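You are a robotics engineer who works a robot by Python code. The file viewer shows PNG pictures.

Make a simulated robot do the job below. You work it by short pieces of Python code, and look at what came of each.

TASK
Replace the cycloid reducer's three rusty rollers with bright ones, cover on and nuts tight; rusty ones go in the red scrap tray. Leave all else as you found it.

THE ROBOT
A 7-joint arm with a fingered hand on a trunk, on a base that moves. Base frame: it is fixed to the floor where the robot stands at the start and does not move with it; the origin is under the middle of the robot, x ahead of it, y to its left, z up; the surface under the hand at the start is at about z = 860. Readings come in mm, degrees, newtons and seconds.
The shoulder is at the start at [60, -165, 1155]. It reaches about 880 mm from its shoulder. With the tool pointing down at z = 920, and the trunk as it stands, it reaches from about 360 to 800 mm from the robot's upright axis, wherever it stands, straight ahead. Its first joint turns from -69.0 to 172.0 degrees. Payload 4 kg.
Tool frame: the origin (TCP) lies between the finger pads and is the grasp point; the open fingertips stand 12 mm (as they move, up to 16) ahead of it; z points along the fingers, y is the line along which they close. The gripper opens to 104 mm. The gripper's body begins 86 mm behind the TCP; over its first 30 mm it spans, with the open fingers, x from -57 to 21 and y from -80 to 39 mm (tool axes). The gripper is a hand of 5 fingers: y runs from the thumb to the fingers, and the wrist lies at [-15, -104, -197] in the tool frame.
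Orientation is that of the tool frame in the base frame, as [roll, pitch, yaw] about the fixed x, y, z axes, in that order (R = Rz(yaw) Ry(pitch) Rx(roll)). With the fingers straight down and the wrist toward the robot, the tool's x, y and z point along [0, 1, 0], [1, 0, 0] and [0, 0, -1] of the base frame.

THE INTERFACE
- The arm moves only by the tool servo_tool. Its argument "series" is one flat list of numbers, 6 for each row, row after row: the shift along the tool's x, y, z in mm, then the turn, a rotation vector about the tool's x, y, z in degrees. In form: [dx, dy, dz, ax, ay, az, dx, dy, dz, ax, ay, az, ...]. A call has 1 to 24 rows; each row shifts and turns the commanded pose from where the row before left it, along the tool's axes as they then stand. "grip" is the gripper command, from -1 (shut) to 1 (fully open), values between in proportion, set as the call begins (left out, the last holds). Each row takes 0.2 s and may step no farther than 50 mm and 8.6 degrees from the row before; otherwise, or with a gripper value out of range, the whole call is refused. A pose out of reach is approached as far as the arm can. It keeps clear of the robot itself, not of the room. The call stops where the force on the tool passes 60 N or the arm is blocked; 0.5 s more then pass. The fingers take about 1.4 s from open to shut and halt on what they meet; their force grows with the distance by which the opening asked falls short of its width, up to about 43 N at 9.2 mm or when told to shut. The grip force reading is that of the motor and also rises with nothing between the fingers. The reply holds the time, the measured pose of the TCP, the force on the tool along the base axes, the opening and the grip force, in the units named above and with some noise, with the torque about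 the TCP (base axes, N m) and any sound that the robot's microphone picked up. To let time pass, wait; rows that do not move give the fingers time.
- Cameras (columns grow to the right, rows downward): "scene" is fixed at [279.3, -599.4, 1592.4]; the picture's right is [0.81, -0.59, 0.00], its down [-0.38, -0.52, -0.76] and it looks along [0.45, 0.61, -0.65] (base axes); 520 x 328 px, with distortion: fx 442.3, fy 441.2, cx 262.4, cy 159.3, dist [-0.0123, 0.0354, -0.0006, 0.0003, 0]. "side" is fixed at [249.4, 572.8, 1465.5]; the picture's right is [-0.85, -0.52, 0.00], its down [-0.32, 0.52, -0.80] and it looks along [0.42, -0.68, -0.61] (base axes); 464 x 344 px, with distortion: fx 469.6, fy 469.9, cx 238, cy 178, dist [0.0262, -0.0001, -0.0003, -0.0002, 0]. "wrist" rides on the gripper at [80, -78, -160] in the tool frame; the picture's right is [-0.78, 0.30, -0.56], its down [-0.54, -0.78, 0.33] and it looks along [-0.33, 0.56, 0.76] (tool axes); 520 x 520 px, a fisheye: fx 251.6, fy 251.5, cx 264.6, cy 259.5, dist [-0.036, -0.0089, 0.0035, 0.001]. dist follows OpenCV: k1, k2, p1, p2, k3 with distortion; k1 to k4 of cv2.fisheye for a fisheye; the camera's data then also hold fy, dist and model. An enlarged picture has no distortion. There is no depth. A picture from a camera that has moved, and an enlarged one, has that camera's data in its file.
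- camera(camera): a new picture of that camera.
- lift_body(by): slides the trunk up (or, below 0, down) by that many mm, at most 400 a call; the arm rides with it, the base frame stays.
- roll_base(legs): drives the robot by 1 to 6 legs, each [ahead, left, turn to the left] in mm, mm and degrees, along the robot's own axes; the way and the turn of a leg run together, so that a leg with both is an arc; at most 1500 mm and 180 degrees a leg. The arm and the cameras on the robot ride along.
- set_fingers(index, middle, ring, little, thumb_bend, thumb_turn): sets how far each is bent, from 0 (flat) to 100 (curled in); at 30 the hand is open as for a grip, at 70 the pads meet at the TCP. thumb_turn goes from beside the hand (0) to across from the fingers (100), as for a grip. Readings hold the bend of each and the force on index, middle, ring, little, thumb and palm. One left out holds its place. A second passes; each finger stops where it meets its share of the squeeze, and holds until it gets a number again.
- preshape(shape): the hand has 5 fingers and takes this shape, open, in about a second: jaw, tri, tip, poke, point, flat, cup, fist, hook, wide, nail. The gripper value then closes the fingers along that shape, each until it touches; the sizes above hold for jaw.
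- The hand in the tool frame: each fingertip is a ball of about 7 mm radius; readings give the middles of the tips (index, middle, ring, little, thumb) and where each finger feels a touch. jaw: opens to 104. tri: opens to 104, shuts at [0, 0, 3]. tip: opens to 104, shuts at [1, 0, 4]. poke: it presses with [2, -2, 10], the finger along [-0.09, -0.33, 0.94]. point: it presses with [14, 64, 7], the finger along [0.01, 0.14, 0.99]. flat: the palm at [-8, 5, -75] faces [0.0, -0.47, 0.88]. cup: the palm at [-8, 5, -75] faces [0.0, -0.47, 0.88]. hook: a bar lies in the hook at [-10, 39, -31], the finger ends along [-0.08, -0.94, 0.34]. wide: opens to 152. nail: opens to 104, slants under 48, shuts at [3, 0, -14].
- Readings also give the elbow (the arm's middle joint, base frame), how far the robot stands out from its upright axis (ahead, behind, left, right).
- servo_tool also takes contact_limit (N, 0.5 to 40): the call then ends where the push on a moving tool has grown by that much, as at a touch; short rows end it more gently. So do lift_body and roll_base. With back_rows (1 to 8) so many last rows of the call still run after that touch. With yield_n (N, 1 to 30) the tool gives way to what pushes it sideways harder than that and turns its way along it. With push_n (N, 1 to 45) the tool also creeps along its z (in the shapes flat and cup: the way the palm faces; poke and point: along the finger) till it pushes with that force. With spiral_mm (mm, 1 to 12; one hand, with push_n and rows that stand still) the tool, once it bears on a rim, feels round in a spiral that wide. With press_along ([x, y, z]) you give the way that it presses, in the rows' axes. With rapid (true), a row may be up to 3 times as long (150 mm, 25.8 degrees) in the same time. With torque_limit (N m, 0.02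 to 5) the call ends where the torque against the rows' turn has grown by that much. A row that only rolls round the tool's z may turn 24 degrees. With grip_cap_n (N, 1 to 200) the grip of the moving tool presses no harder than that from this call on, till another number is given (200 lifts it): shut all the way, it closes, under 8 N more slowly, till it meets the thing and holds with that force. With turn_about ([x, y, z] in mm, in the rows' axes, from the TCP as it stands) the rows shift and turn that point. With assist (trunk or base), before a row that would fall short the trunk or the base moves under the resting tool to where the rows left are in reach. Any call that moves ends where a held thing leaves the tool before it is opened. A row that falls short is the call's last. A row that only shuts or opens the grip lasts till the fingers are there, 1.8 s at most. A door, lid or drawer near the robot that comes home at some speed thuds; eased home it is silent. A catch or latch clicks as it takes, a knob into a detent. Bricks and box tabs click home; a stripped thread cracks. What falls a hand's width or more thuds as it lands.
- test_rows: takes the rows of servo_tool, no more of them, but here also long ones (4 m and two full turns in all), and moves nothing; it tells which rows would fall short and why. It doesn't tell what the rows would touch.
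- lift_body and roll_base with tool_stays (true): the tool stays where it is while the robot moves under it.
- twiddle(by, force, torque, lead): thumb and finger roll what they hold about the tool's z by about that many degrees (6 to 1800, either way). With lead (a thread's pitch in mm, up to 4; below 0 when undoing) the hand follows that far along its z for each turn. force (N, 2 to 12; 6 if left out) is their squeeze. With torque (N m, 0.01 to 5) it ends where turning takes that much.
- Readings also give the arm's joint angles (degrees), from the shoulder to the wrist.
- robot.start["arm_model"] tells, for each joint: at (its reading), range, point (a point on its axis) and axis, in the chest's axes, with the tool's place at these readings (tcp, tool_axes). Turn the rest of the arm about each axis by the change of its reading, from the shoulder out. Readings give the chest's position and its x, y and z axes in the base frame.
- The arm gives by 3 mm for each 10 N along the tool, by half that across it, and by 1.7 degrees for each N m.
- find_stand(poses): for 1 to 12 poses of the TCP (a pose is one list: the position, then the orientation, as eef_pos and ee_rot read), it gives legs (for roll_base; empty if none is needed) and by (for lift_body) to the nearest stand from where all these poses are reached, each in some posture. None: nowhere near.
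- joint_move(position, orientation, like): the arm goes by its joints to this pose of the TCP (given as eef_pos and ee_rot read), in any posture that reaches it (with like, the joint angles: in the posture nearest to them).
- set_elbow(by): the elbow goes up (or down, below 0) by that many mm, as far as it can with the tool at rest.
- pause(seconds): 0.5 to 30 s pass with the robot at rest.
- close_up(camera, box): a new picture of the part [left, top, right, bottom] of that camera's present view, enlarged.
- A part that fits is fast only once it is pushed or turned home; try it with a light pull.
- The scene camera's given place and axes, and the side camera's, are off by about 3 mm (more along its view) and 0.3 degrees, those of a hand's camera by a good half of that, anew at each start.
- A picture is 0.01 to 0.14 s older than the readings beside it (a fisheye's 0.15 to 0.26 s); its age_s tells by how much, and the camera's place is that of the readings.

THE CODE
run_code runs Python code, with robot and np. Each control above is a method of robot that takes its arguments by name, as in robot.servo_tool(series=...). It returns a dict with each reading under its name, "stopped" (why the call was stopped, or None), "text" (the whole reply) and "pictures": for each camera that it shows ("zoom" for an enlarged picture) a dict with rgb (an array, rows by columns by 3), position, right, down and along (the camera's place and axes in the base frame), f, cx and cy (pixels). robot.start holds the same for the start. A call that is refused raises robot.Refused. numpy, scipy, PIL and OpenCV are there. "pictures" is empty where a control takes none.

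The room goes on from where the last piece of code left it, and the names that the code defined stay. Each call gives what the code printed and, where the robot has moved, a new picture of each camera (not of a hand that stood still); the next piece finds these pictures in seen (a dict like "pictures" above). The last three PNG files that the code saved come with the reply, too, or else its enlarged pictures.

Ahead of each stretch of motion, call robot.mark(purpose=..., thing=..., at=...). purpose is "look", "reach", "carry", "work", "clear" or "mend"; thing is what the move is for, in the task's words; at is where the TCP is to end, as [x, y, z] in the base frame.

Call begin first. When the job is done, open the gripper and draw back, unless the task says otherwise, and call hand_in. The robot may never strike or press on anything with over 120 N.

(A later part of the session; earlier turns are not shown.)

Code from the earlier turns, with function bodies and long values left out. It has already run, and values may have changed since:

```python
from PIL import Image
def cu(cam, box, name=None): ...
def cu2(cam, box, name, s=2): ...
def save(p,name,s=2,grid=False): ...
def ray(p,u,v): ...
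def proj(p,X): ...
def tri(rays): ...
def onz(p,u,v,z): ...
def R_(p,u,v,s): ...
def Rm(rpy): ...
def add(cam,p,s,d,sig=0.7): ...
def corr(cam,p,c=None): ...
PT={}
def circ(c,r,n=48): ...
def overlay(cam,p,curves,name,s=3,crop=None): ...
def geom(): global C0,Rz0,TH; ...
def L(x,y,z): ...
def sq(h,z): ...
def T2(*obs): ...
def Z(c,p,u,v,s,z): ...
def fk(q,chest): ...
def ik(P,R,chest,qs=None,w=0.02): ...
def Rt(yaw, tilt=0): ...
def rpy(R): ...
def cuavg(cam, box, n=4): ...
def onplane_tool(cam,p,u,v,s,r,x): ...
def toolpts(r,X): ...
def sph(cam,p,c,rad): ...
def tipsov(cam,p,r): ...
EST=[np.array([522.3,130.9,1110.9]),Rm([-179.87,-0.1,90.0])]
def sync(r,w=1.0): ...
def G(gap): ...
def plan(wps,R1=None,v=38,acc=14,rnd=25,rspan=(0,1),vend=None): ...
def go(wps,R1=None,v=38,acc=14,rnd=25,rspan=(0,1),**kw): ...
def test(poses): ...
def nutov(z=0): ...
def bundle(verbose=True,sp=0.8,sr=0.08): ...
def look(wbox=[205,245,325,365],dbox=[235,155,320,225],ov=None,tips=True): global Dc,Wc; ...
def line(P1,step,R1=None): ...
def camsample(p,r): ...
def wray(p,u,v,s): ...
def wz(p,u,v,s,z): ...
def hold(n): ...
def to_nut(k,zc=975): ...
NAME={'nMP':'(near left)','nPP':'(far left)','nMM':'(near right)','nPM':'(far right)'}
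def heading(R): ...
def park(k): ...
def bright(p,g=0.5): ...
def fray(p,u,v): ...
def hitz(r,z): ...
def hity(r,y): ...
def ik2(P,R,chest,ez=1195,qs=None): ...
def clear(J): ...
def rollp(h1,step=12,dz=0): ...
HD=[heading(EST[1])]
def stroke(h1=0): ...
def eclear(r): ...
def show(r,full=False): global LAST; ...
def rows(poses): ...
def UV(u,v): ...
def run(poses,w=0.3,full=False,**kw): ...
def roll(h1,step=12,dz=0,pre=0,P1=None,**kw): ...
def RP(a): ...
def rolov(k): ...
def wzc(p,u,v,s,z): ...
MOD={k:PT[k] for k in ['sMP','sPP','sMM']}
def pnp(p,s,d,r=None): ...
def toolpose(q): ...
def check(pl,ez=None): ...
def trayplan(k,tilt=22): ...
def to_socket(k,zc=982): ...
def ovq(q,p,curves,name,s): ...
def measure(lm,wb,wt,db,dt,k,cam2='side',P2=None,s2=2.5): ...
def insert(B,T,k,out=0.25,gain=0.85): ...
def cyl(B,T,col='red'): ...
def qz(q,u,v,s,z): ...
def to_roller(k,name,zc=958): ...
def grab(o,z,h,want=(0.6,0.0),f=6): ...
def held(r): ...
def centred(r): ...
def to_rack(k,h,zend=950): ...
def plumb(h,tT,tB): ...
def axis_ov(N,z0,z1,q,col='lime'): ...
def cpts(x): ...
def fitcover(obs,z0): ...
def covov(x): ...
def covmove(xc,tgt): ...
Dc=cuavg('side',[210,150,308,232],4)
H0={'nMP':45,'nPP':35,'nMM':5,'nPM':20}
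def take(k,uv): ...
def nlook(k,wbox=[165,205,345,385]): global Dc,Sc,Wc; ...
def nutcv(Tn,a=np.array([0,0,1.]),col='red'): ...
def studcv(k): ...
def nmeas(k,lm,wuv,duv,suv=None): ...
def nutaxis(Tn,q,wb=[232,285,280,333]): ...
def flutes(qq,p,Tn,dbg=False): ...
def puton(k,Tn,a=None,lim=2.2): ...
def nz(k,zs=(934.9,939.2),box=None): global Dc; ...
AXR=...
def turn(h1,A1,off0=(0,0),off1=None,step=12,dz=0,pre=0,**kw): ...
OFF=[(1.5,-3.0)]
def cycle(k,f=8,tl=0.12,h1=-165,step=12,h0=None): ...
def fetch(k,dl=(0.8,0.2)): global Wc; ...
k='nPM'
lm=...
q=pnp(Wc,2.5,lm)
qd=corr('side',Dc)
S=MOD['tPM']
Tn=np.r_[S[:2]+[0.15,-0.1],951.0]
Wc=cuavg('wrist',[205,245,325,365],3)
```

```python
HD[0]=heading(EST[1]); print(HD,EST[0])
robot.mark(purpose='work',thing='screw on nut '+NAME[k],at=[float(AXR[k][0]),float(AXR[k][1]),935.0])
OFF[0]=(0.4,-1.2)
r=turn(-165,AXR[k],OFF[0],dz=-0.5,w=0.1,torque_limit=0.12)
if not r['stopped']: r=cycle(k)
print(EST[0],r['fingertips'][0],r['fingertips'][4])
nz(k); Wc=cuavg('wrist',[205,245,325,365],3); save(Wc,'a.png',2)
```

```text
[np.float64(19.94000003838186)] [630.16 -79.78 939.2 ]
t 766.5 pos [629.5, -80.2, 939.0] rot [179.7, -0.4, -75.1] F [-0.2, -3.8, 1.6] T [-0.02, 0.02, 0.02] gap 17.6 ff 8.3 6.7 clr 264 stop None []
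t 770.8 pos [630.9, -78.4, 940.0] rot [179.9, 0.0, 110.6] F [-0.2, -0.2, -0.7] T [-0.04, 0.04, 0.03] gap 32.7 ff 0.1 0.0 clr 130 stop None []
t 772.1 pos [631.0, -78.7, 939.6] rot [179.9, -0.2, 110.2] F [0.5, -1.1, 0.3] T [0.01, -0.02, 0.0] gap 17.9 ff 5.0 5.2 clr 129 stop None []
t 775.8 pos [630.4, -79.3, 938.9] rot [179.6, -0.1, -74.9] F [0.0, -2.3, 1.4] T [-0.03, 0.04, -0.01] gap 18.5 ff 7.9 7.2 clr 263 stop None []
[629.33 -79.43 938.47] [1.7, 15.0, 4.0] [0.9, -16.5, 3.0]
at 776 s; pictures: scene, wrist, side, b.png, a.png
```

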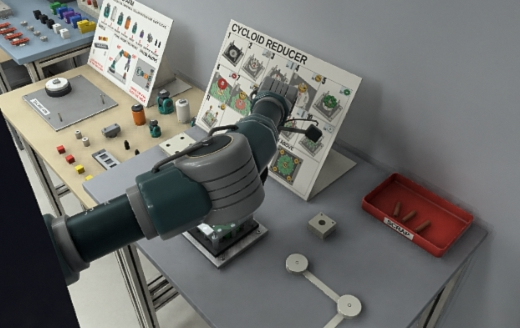

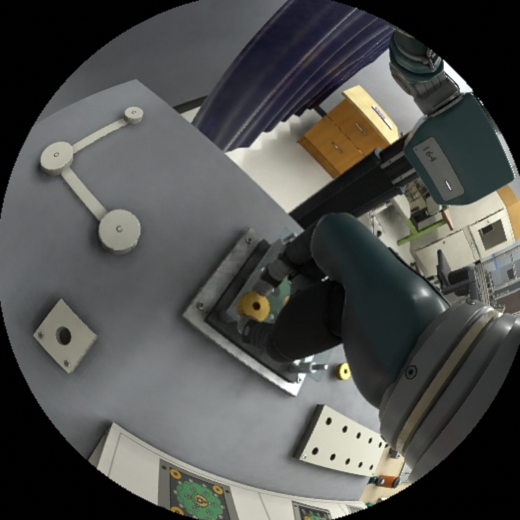

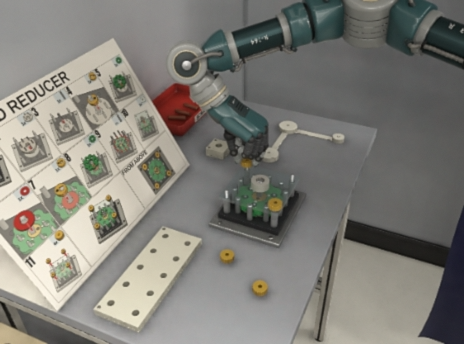

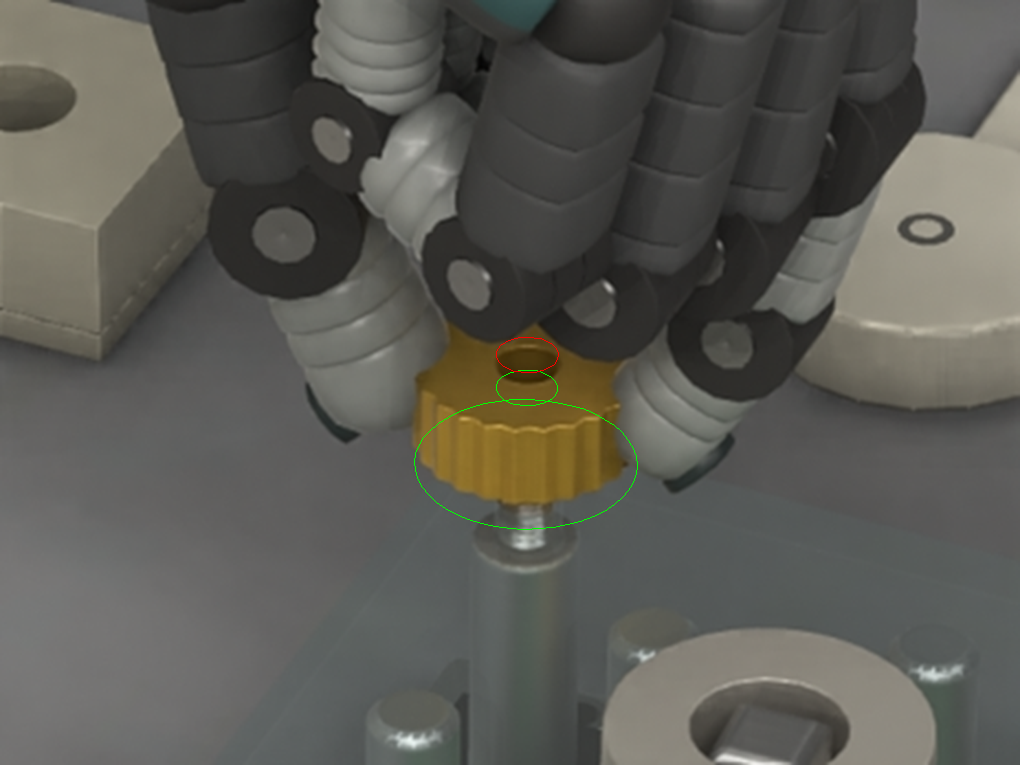

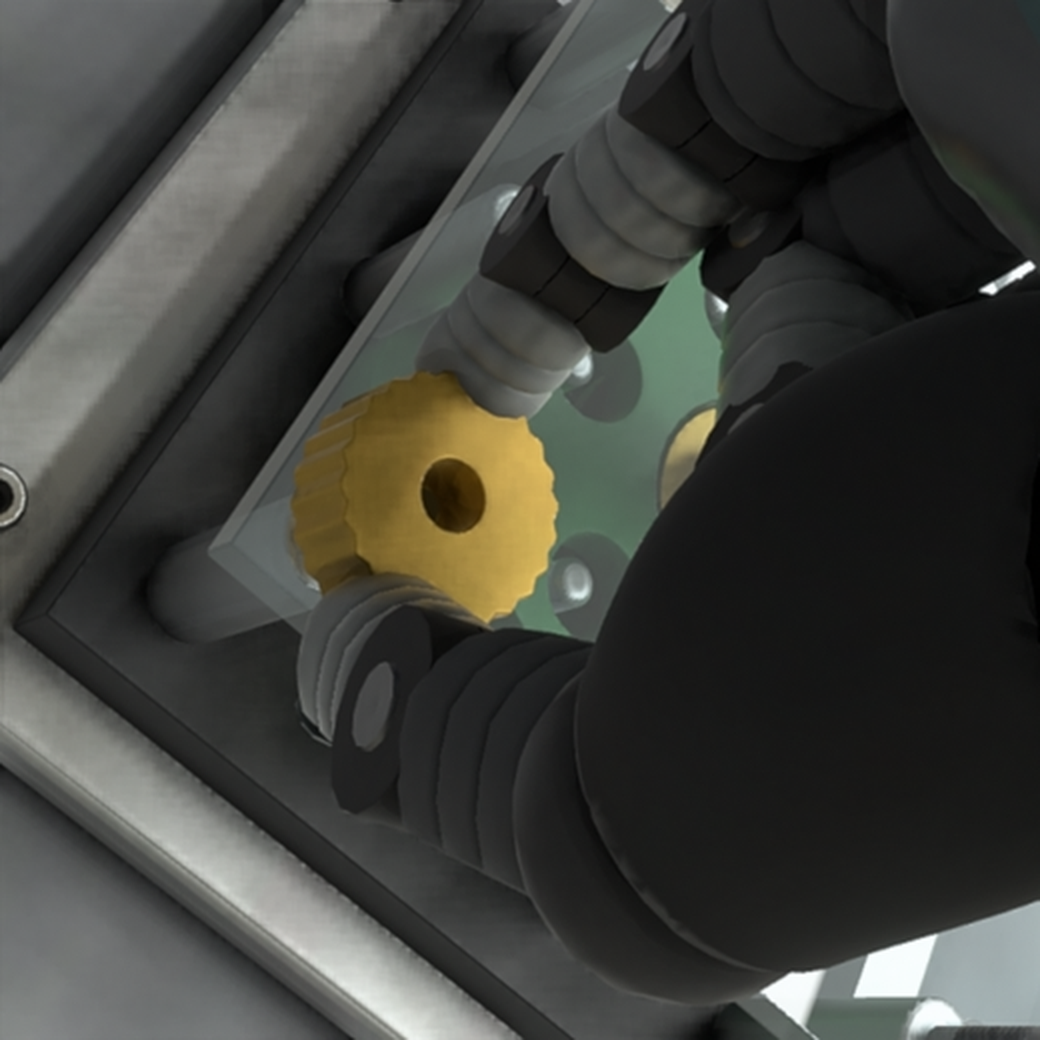

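```python
AXR[k]=AXR[k]+[0,-0.4]
def rundown(k,done):
    span=H0[k]+165
    while done<1800:
        last=done+span>1440
        r=cycle(k,f=16,tl=0.18,step=10) if last else cycle(k)
        if r['stopped']:
            done+=H0[k]-HD[0]; break
        done+=span
    print('turned',done,'deg; heading',HD[0],EST[0],r['fingertips'][0],r['fingertips'][4],r['finger forces']); return r
r=rundown(k,370)
nz(k); Wc=cuavg('wrist',[205,245,325,365],3); save(Wc,'a.png',2)
```

```text
t 780.0 pos [630.5, -80.5, 937.6] rot [180.0, -0.1, 110.1] F [0.4, -0.4, 0.1] T [0.02, 0.01, 0.03] gap 33.0 ff 0.1 0.0 clr 126 stop None []
t 781.7 pos [632.0, -80.2, 937.0] rot [180.0, -0.2, 110.0] F [1.7, 0.5, -0.4] T [-0.01, -0.03, 0.0] gap 15.9 ff 8.2 6.7 clr 125 stop None []
t 785.5 pos [629.3, -79.7, 936.4] rot [179.8, 0.0, -75.1] F [-1.0, 0.7, 1.0] T [-0.02, 0.02, 0.0] gap 16.4 ff 7.8 6.6 clr 262 stop None []
t 789.2 pos [630.0, -79.8, 936.8] rot [180.0, 0.2, 110.1] F [0.5, 0.1, 0.0] T [0.01, 0.02, 0.01] gap 36.1 ff 0.1 0.0 clr 126 stop None []
t 791.6 pos [629.5, -80.1, 936.7] rot [-179.8, 0.1, 109.9] F [0.7, 0.1, 0.5] T [0.01, -0.06, -0.06] gap 19.0 ff 6.8 5.8 clr 126 stop None []
t 795.5 pos [629.3, -80.3, 936.9] rot [-180.0, 0.1, -75.1] F [1.3, -1.3, 0.0] T [0.0, 0.02, 0.03] gap 18.0 ff 6.0 6.9 clr 263 stop None []
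t 799.2 pos [630.2, -79.7, 936.2] rot [-179.8, 0.1, 110.1] F [-0.3, -0.1, 0.3] T [0.0, -0.02, 0.0] gap 35.2 ff 0.1 0.0 clr 127 stop None []
t 800.9 pos [630.5, -80.0, 936.1] rot [-179.9, 0.0, 109.7] F [0.5, 0.1, 0.4] T [-0.01, -0.02, -0.02] gap 18.5 ff 7.8 6.4 clr 127 stop None []
t 804.7 pos [627.7, -79.8, 936.3] rot [179.8, -0.1, -75.3] F [1.2, -1.0, -0.2] T [-0.01, 0.04, 0.03] gap 19.2 ff 6.9 7.4 clr 263 stop None []
t 808.4 pos [630.3, -79.4, 937.3] rot [179.8, 0.1, 110.2] F [0.2, -1.0, 0.1] T [-0.01, -0.02, 0.03] gap 35.7 ff 0.0 0.0 clr 127 stop None []
t 809.7 pos [631.2, -79.2, 935.5] rot [179.7, -0.2, 110.0] F [0.6, 0.2, 1.2] T [0.0, -0.04, -0.02] gap 18.9 ff 5.8 4.3 clr 128 stop None []
t 813.5 pos [629.0, -79.3, 935.2] rot [179.7, -0.1, -75.3] F [-1.2, -1.5, 1.0] T [0.0, -0.02, 0.0] gap 18.5 ff 8.1 6.4 clr 264 stop None []
t 817.2 pos [631.7, -78.2, 936.0] rot [179.6, 0.3, 110.2] F [0.0, -0.3, -0.8] T [0.02, 0.03, 0.01] gap 35.5 ff 0.0 0.0 clr 128 stop None []
t 818.9 pos [631.8, -78.7, 935.7] rot [179.5, 0.1, 109.9] F [0.1, 0.5, -0.1] T [0.0, -0.01, -0.01] gap 16.9 ff 7.7 7.1 clr 128 stop None []
t 822.7 pos [628.5, -80.0, 935.7] rot [179.5, -0.2, -75.2] F [0.5, 0.1, 1.4] T [0.04, 0.03, 0.02] gap 16.8 ff 7.7 7.9 clr 263 stop None []
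t 826.4 pos [629.8, -81.1, 935.9] rot [179.8, 0.3, 110.3] F [0.4, 0.4, 0.1] T [0.03, 0.02, -0.01] gap 34.5 ff 0.0 0.0 clr 127 stop None []
t 827.9 pos [630.0, -82.6, 934.5] rot [179.8, 0.1, 110.0] F [1.4, -1.4, 0.3] T [-0.02, -0.02, -0.05] gap 16.3 ff 14.3 13.9 clr 126 stop None []
t 832.2 pos [629.4, -80.0, 934.8] rot [-179.9, 0.0, -74.9] F [1.8, -1.6, 0.8] T [-0.02, 0.0, 0.01] gap 15.3 ff 14.6 15.2 clr 262 stop None []
t 836.6 pos [628.7, -81.0, 935.0] rot [-180.0, 0.2, 109.9] F [-0.8, -0.4, 0.4] T [0.02, 0.0, -0.02] gap 36.0 ff 0.0 0.0 clr 125 stop None []
t 838.8 pos [628.7, -81.4, 934.6] rot [-180.0, 0.2, 109.8] F [-0.5, -1.8, 0.2] T [0.02, 0.01, -0.03] gap 18.8 ff 12.8 13.9 clr 125 stop None []
t 841.8 pos [629.7, -80.5, 935.1] rot [-179.8, 0.1, 27.3] F [-0.4, -2.9, 0.7] T [0.04, 0.0, 0.21] gap 18.4 ff 16.9 16.3 clr 234 stop stopped in row 10: the torque grew by the amount asked; the commanded pose is now the measured one []
turned 1562.700349067091 deg; heading -62.700349067091054 [629.7 -80.5 935.1] [2.6, 14.8, 4.2] [-1.0, -16.0, 1.7] [16.9, 0.0, 0.0, 0.1, 16.3, 0.0]
at 842 s; pictures: scene, wrist, side, b.png, a.png
```

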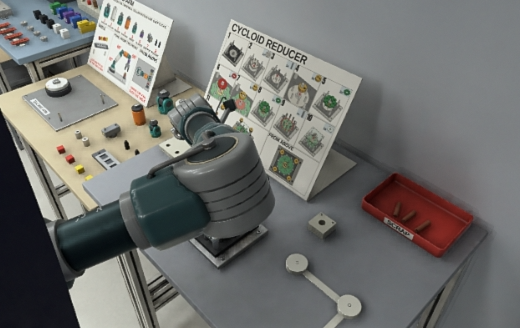

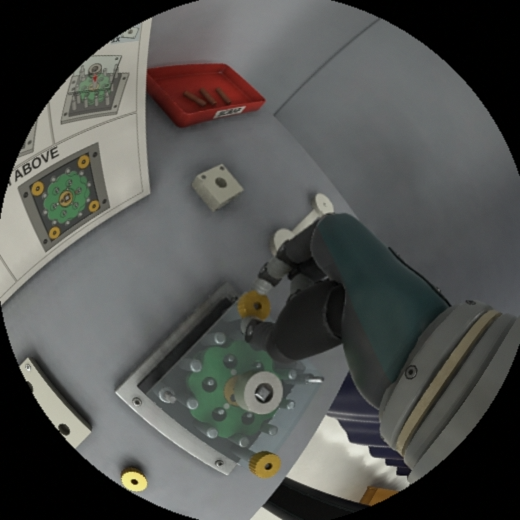

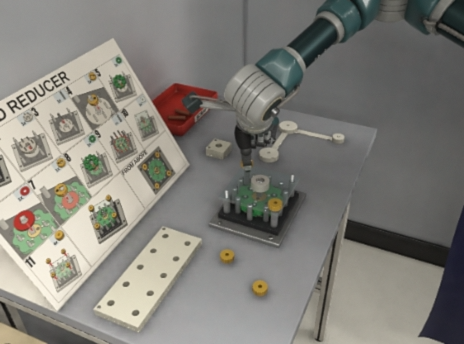

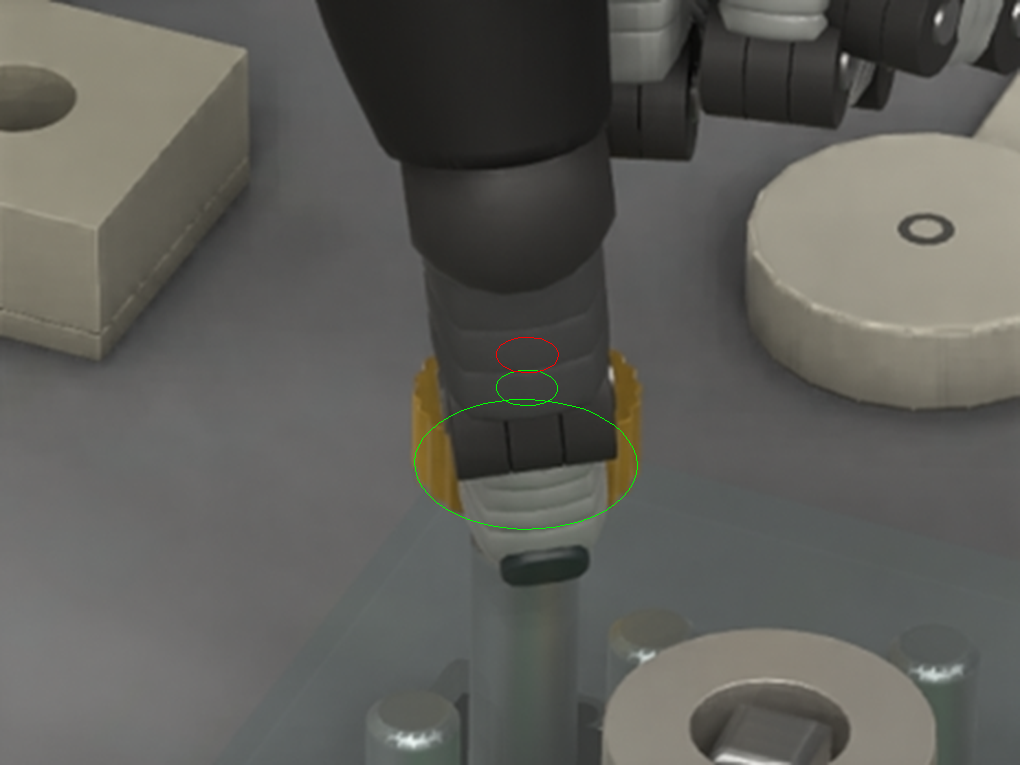

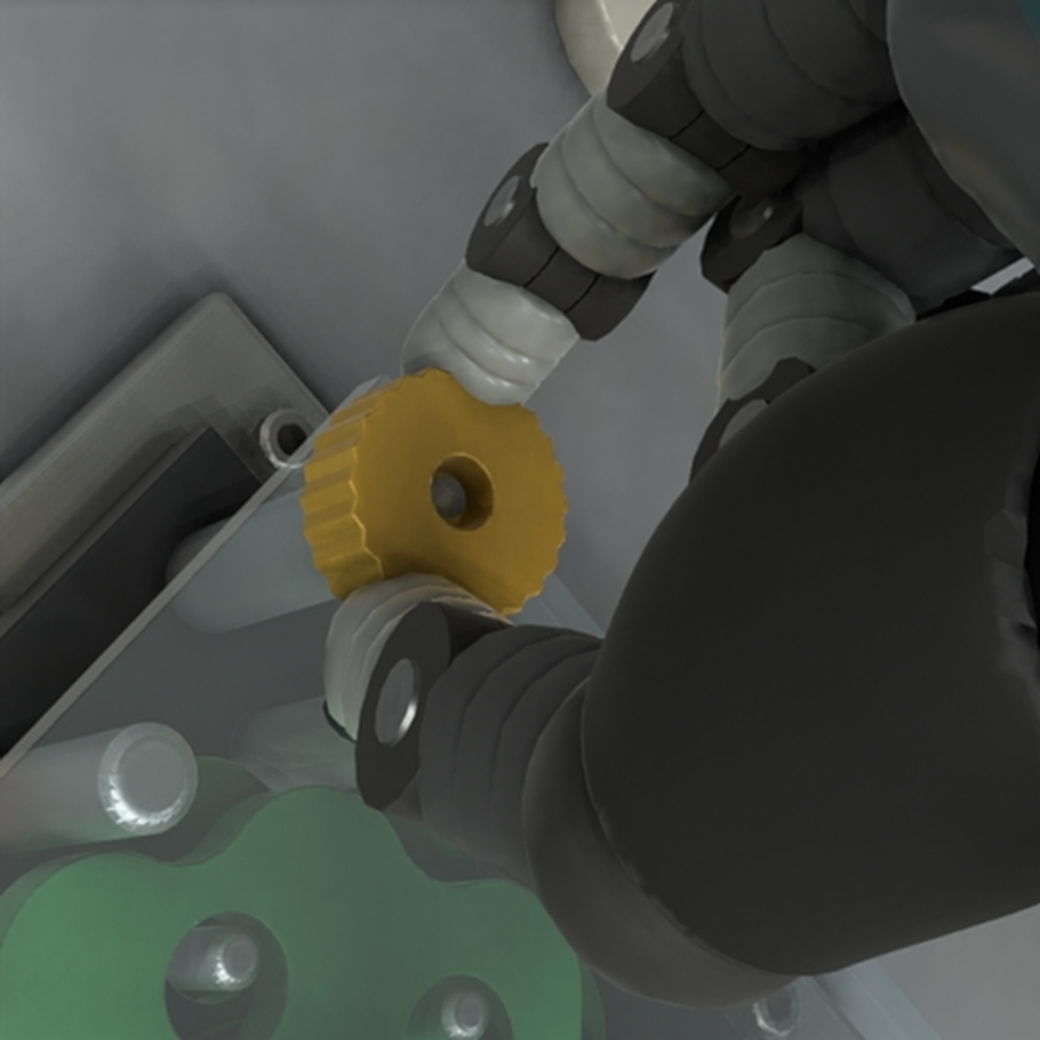

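```python
robot.mark(purpose='clear',thing='nut '+NAME[k]+', tight',at=[float(x) for x in EST[0]])
r=run(hold(3),grip=G(36),w=0.3)
k='nPP'; r=fetch(k); nz('nPM')
```

```text
t 843.4 pos [630.1, -80.5, 935.0] rot [-179.7, 0.1, 27.1] F [0.7, -0.2, -0.6] T [-0.03, -0.01, 0.02] gap 35.9 ff 0.0 0.1 clr 235 stop None []
18 rows; clearance [234, 226, 225, 230, 236, 242, 253, 267, 273, 274] max err 0.0 [ 106.   10. -123.  113. -129.   59.  -74.]
t 847.3 pos [561.0, 102.0, 873.1] rot [-179.9, -0.2, 105.0] F [0.8, -0.2, 0.0] T [-0.02, 0.02, -0.03] gap 36.1 ff 0.0 0.0 clr 266 stop None []
[-0.4, 25.0, 4.1] [-1.2, -26.7, 1.9]
at 847 s; pictures: scene, wrist, side, a.png, b.png
```

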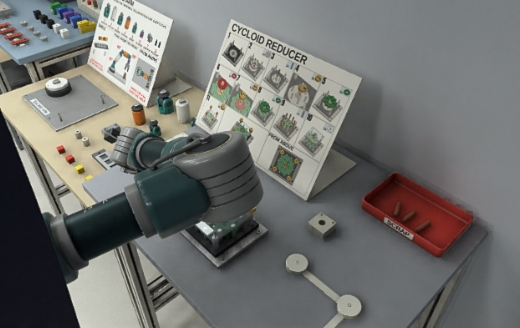

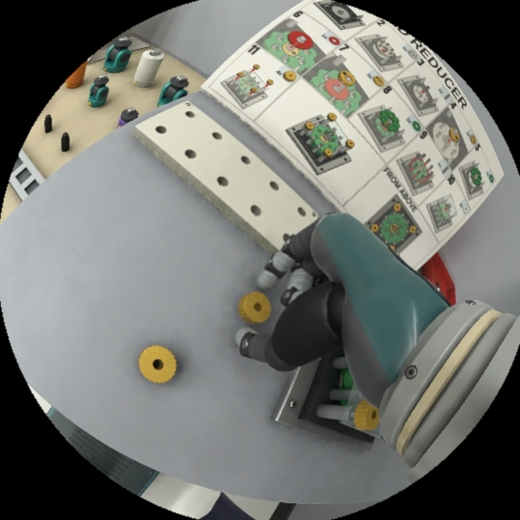

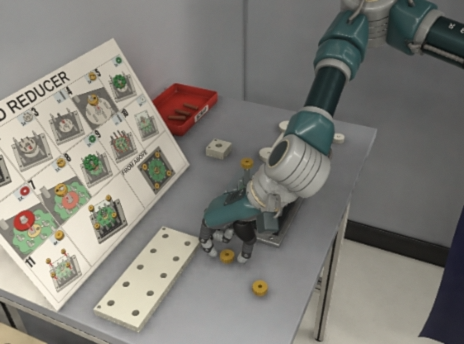

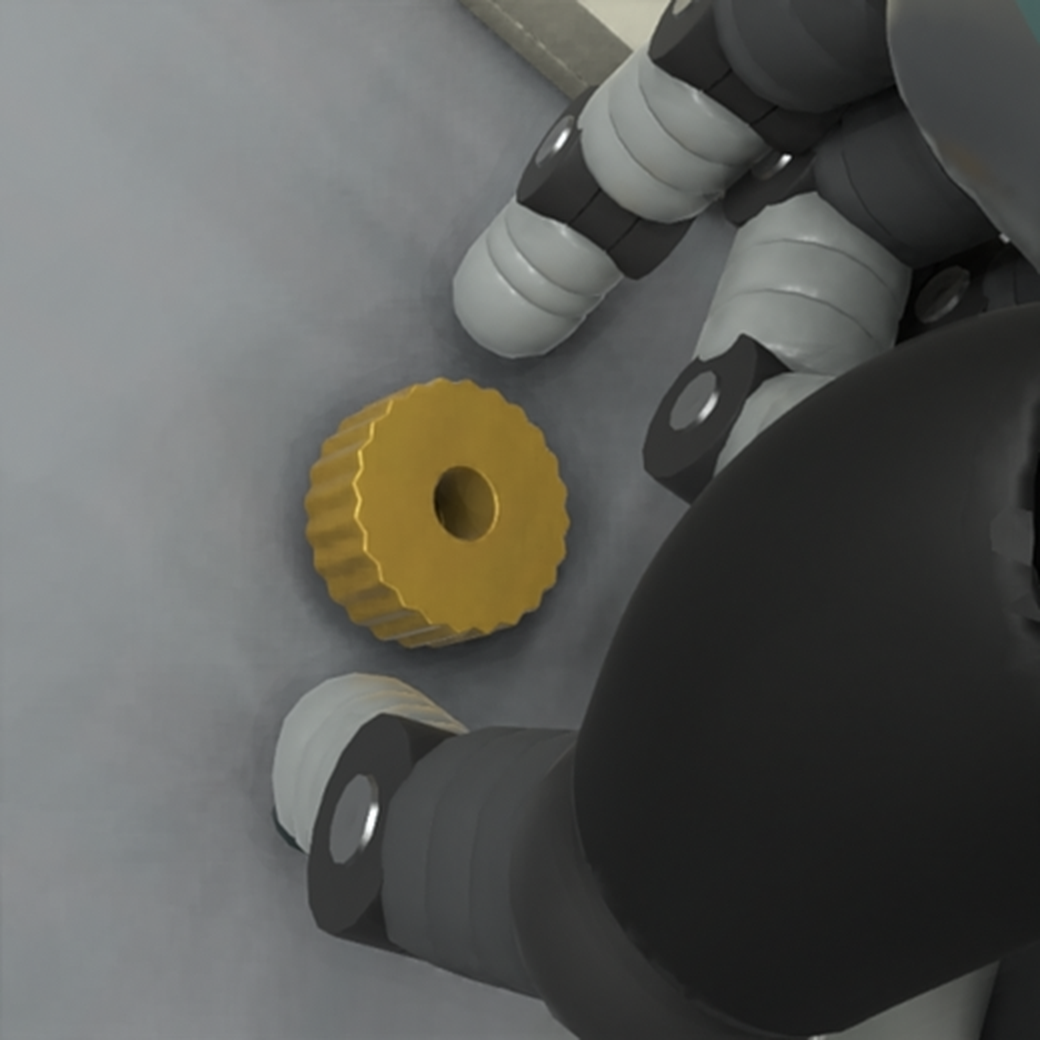

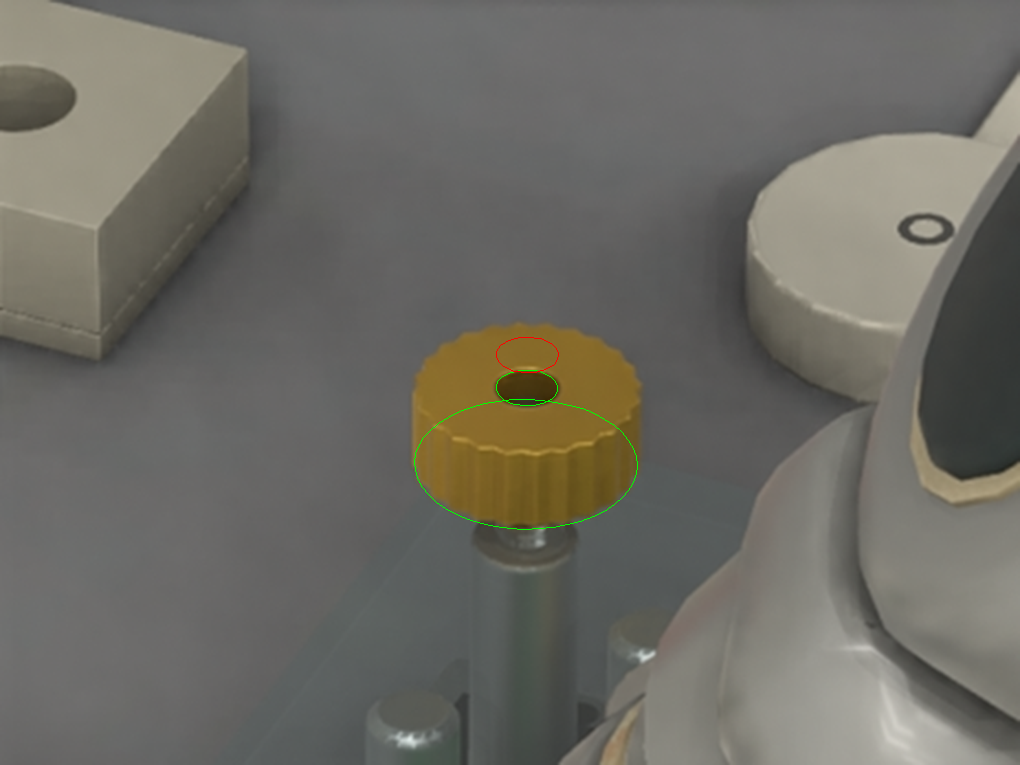

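```python
r=take(k,(463,504)); nlook(k,[150,215,350,415])
```

```text
nut in tool [ 0.   -0.23  0.6 ]
t 848.8 pos [561.2, 101.6, 873.1] rot [-179.9, -0.2, 105.0] F [-0.1, 0.1, 0.5] T [0.0, -0.02, 0.05] gap 16.5 ff 8.3 8.2 clr 266 stop None []
[0.9, 12.5, 4.2] [-0.8, -18.1, 2.3] [[1.4, 8.9, 4.6], None, None, None, [0.1, -13.3, 3.2]]
12 rows; clearance [263, 257, 241, 208, 177, 171, 172] max err 0.0 [ 100.   37. -105.  111. -113.   52. -130.]
t 851.9 pos [618.8, 13.2, 950.4] rot [-179.8, 0.1, 124.9] F [-0.3, 1.4, -1.2] T [0.0, -0.01, -0.02] gap 16.1 ff 7.8 7.8 clr 179 stop None []
[0.9, 12.5, 4.2] [-0.8, -18.1, 2.3] [[0.6, 8.2, 4.0], None, None, None, [0.1, -13.1, 3.5]]
at 852 s; pictures: scene, wrist, side, a.png, b.png, c.png
```

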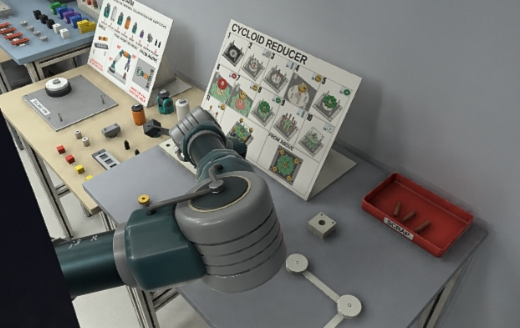

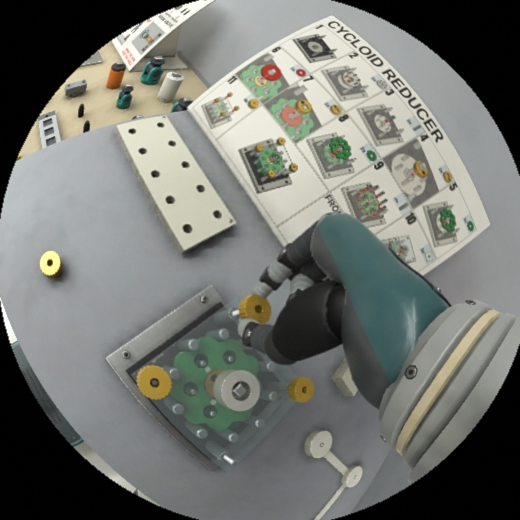

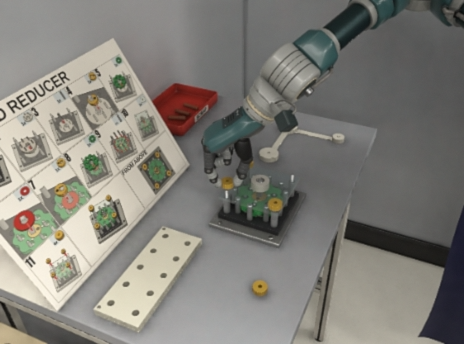

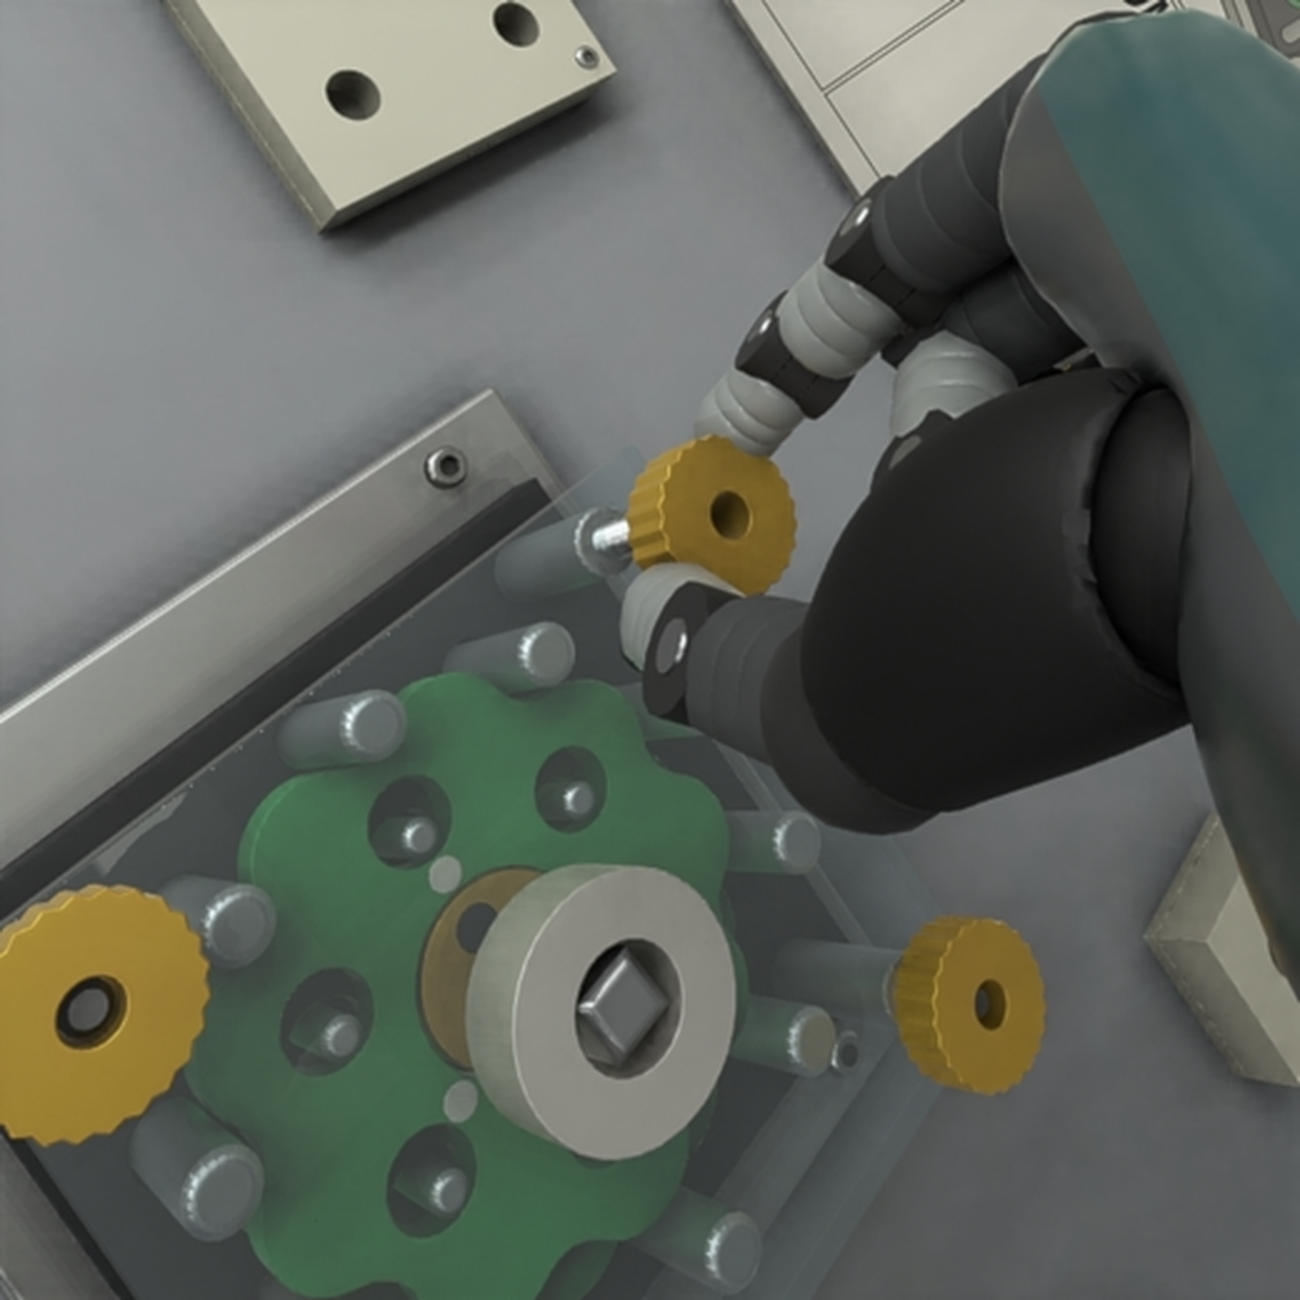

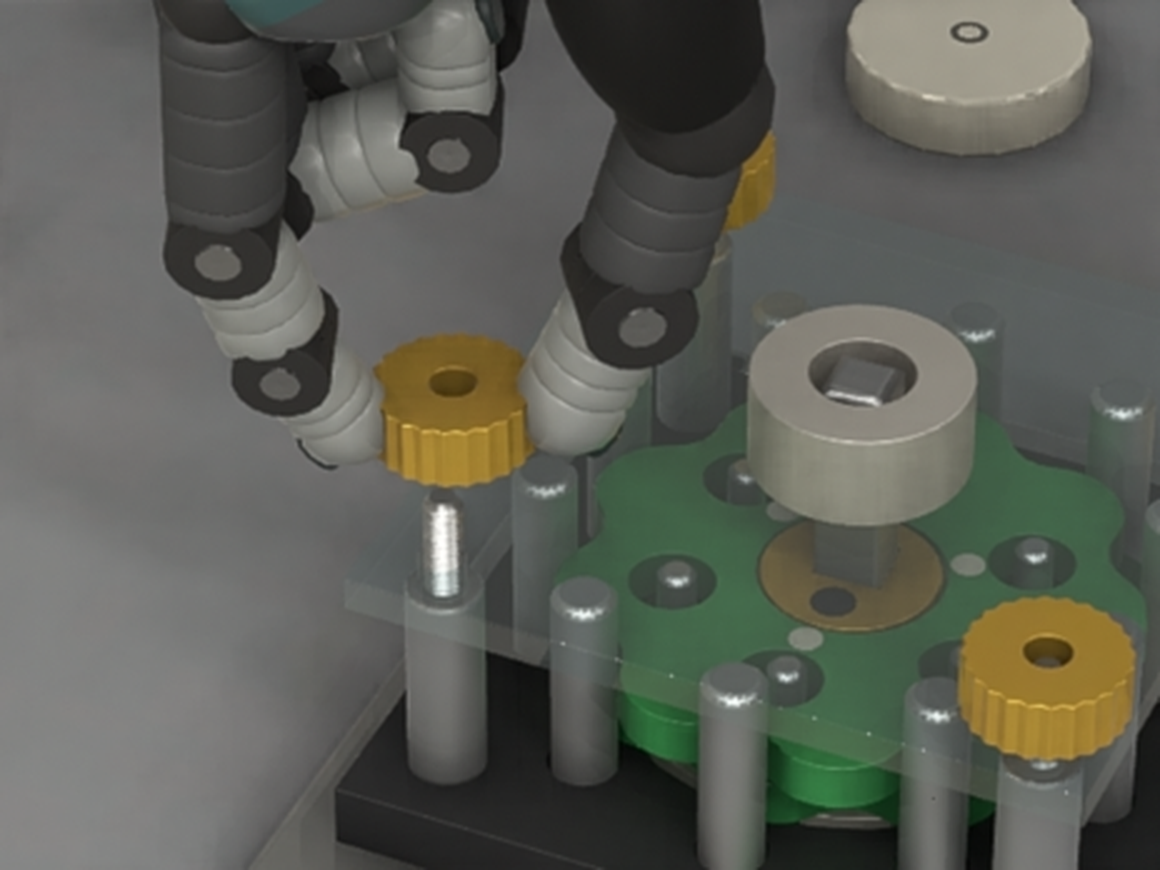

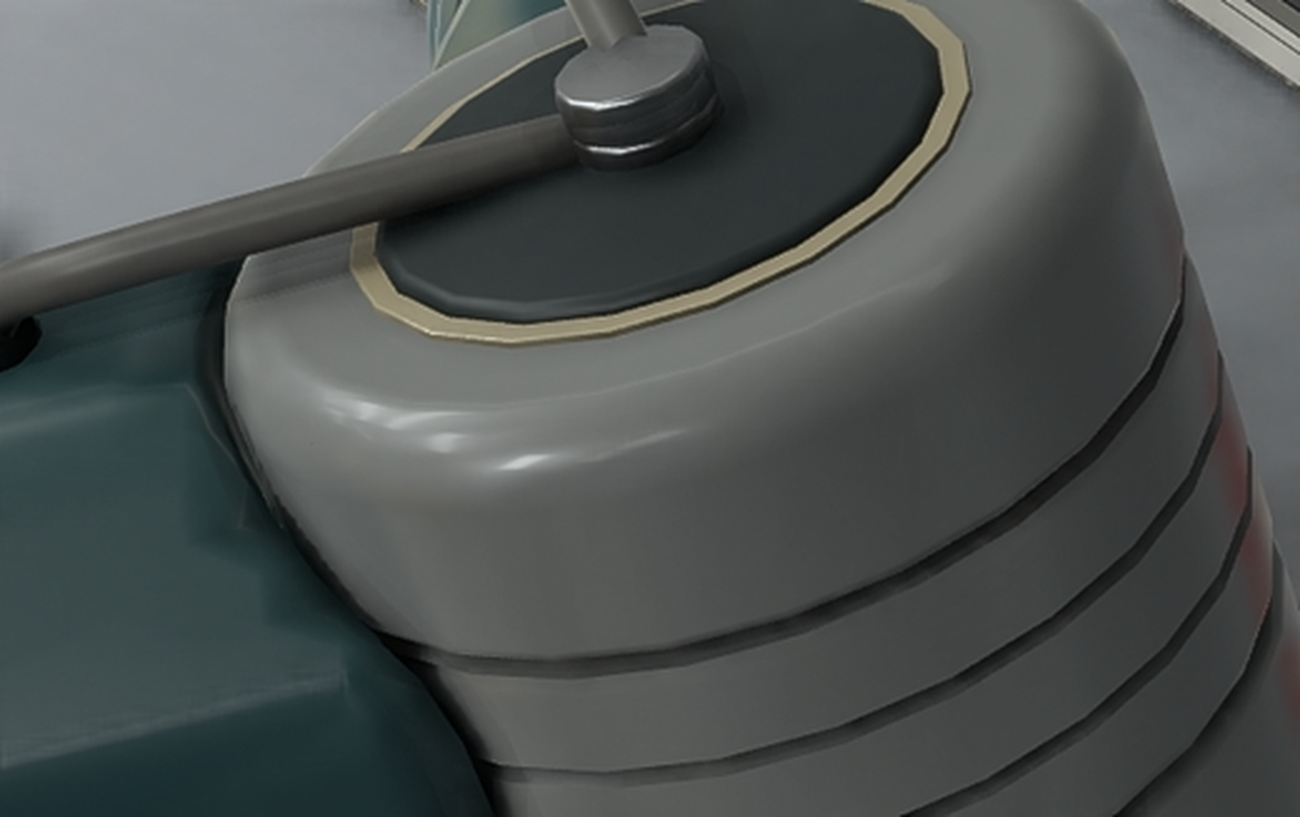

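```python
for kk in ['PP','MP','MM','PM']: MOD['post'+kk]=np.r_[MOD['t'+kk][:2],914.7]; MOD['n'+kk]=PT['n'+kk]
lm={'sPP':(447,465),'hN0':(354,94),'hF0':(516,23),'r54':(551,654),'r90':(379,723),'r-18':(801,843),'r-54':(816,1041),'r-90':(738,1252),'r162':(225,1190),'nMP':(92,1011),'nPM':(993,1004),'postPP':(605,540)}
Tn,tn=nmeas(k,lm,(732,514),(452,381))
q=pnp(Wc,2.5,lm); qd=corr('side',Dc); S=MOD['tPP']
for z in (950,951,952): print(z,(qz(q,732,514,2.5,z)-S)[:2],(qz(qd,452,381,2.5,z)-S)[:2])
an=nutaxis(Tn,q)
```

```text
pnp [-1.    0.05  0.59  0.07 -0.03  0.16] res [ 1.6  0.3 -0.1 -0.6  0.3 -0.4 -0.2 -0.9 -1.6  0.4 -0.6  0.3  0.   0.6 -0.1 -0.4 -0.   0.9  0.8 -0.3 -0.8 -0.2  0.7  0.2]
nut top [615.79  11.03 951.84] [0.22 0.22] off [-0.24 -2.49] in tool [-0.19 -2.34 -1.43] tool [617.6   12.53 950.41] EST [618.38  13.31 950.68]
pnp [-1.    0.05  0.59  0.07 -0.03  0.16] res [ 1.6  0.3 -0.1 -0.6  0.3 -0.4 -0.2 -0.9 -1.6  0.4 -0.6  0.3  0.   0.6 -0.1 -0.4 -0.   0.9  0.8 -0.3 -0.8 -0.2  0.7  0.2]
950 [ 1.27 -2.77] [ 0.8  -4.38]
951 [ 0.6  -2.62] [ 0.09 -3.28]
952 [-0.07 -2.48] [-0.62 -2.19]
wrist [-0.21 -0.98  0.  ] 1.0 16.405691 side [-0.84 -0.55  0.  ] -0.25 0.6556865
lean deg [ 1.13 -1.27]
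at 852 s; pictures: a.png, b.png
```

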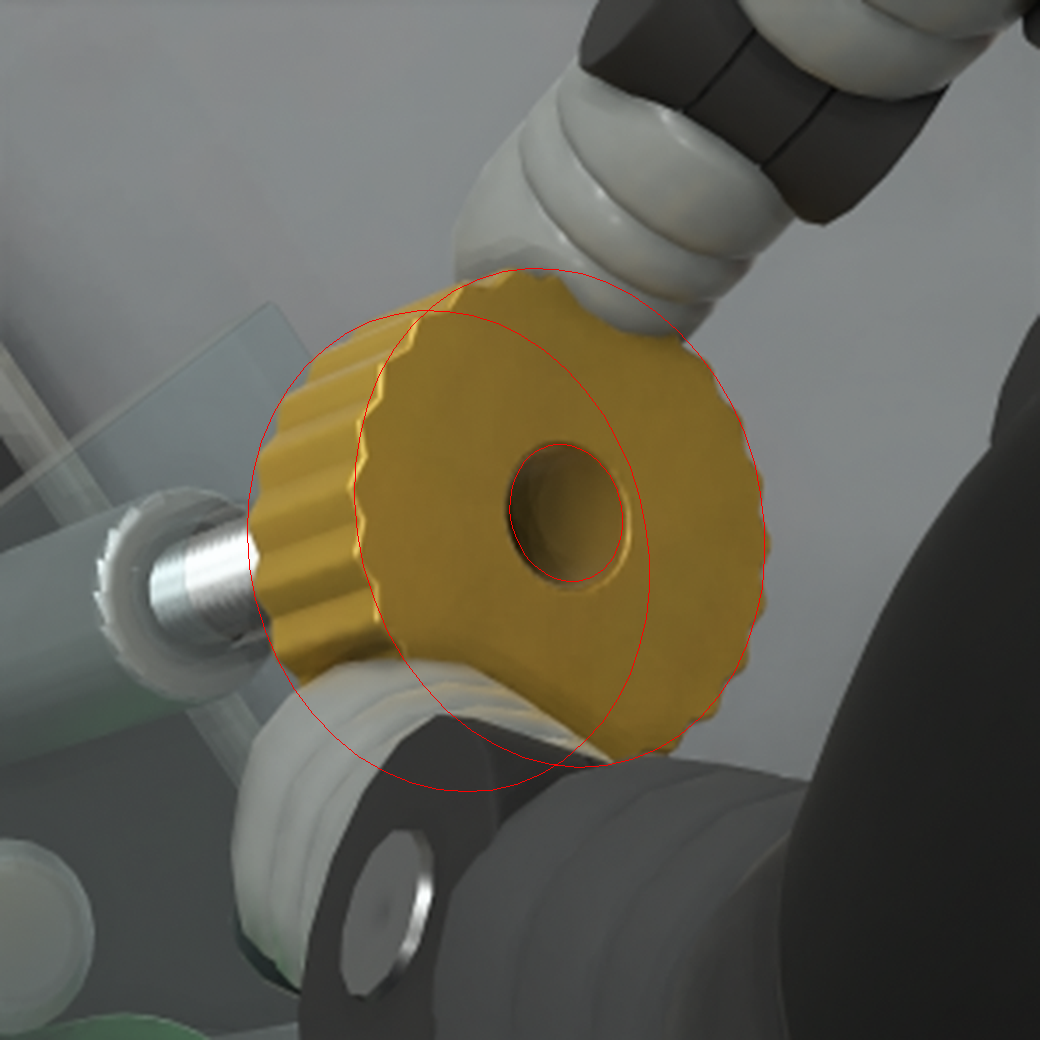

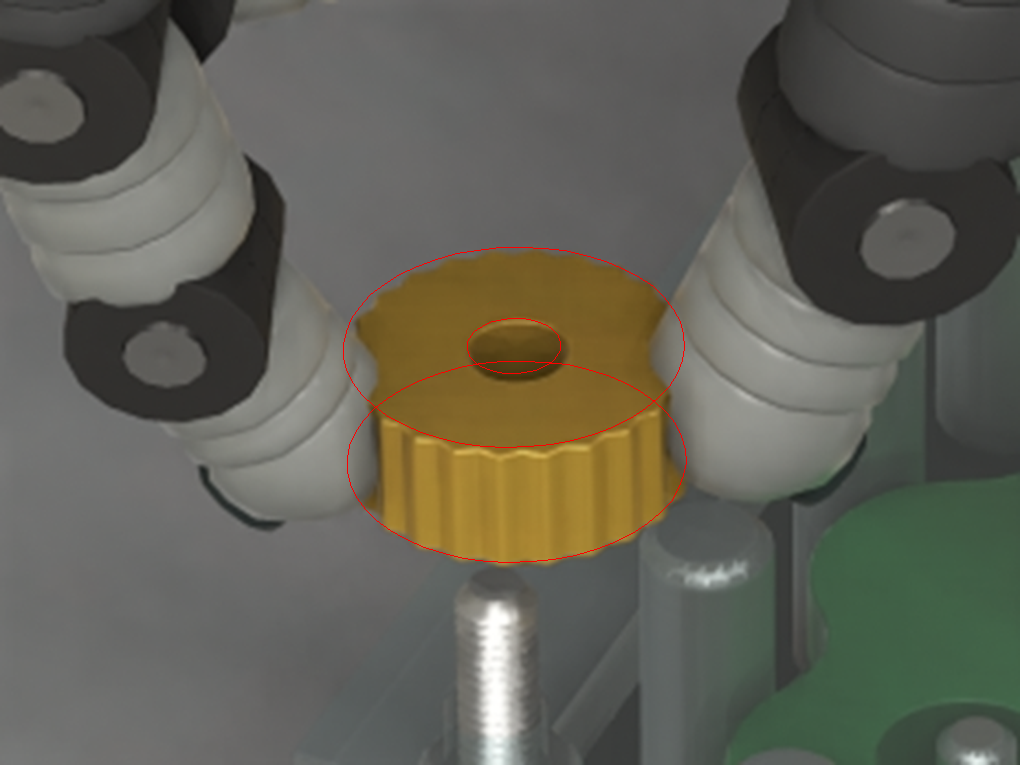

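```python
Tn=np.r_[S[:2]+[-0.25,-2.45],951.6]
r=puton(k,Tn); nz(k); Wc=cuavg('wrist',[205,245,325,365],3); save(Wc,'a.png',2)
```

```text
t 854.9 pos [618.8, 15.6, 938.1] rot [-180.0, 0.2, 124.9] F [0.5, -1.1, -0.3] T [-0.02, -0.01, 0.01] gap 16.1 ff 7.9 7.8 clr 183 stop None []
nut top should be 938.068 [0.9, 12.5, 4.2] [-0.4, -19.1, 3.3]
at 855 s; pictures: scene, wrist, side, b.png, a.png
```

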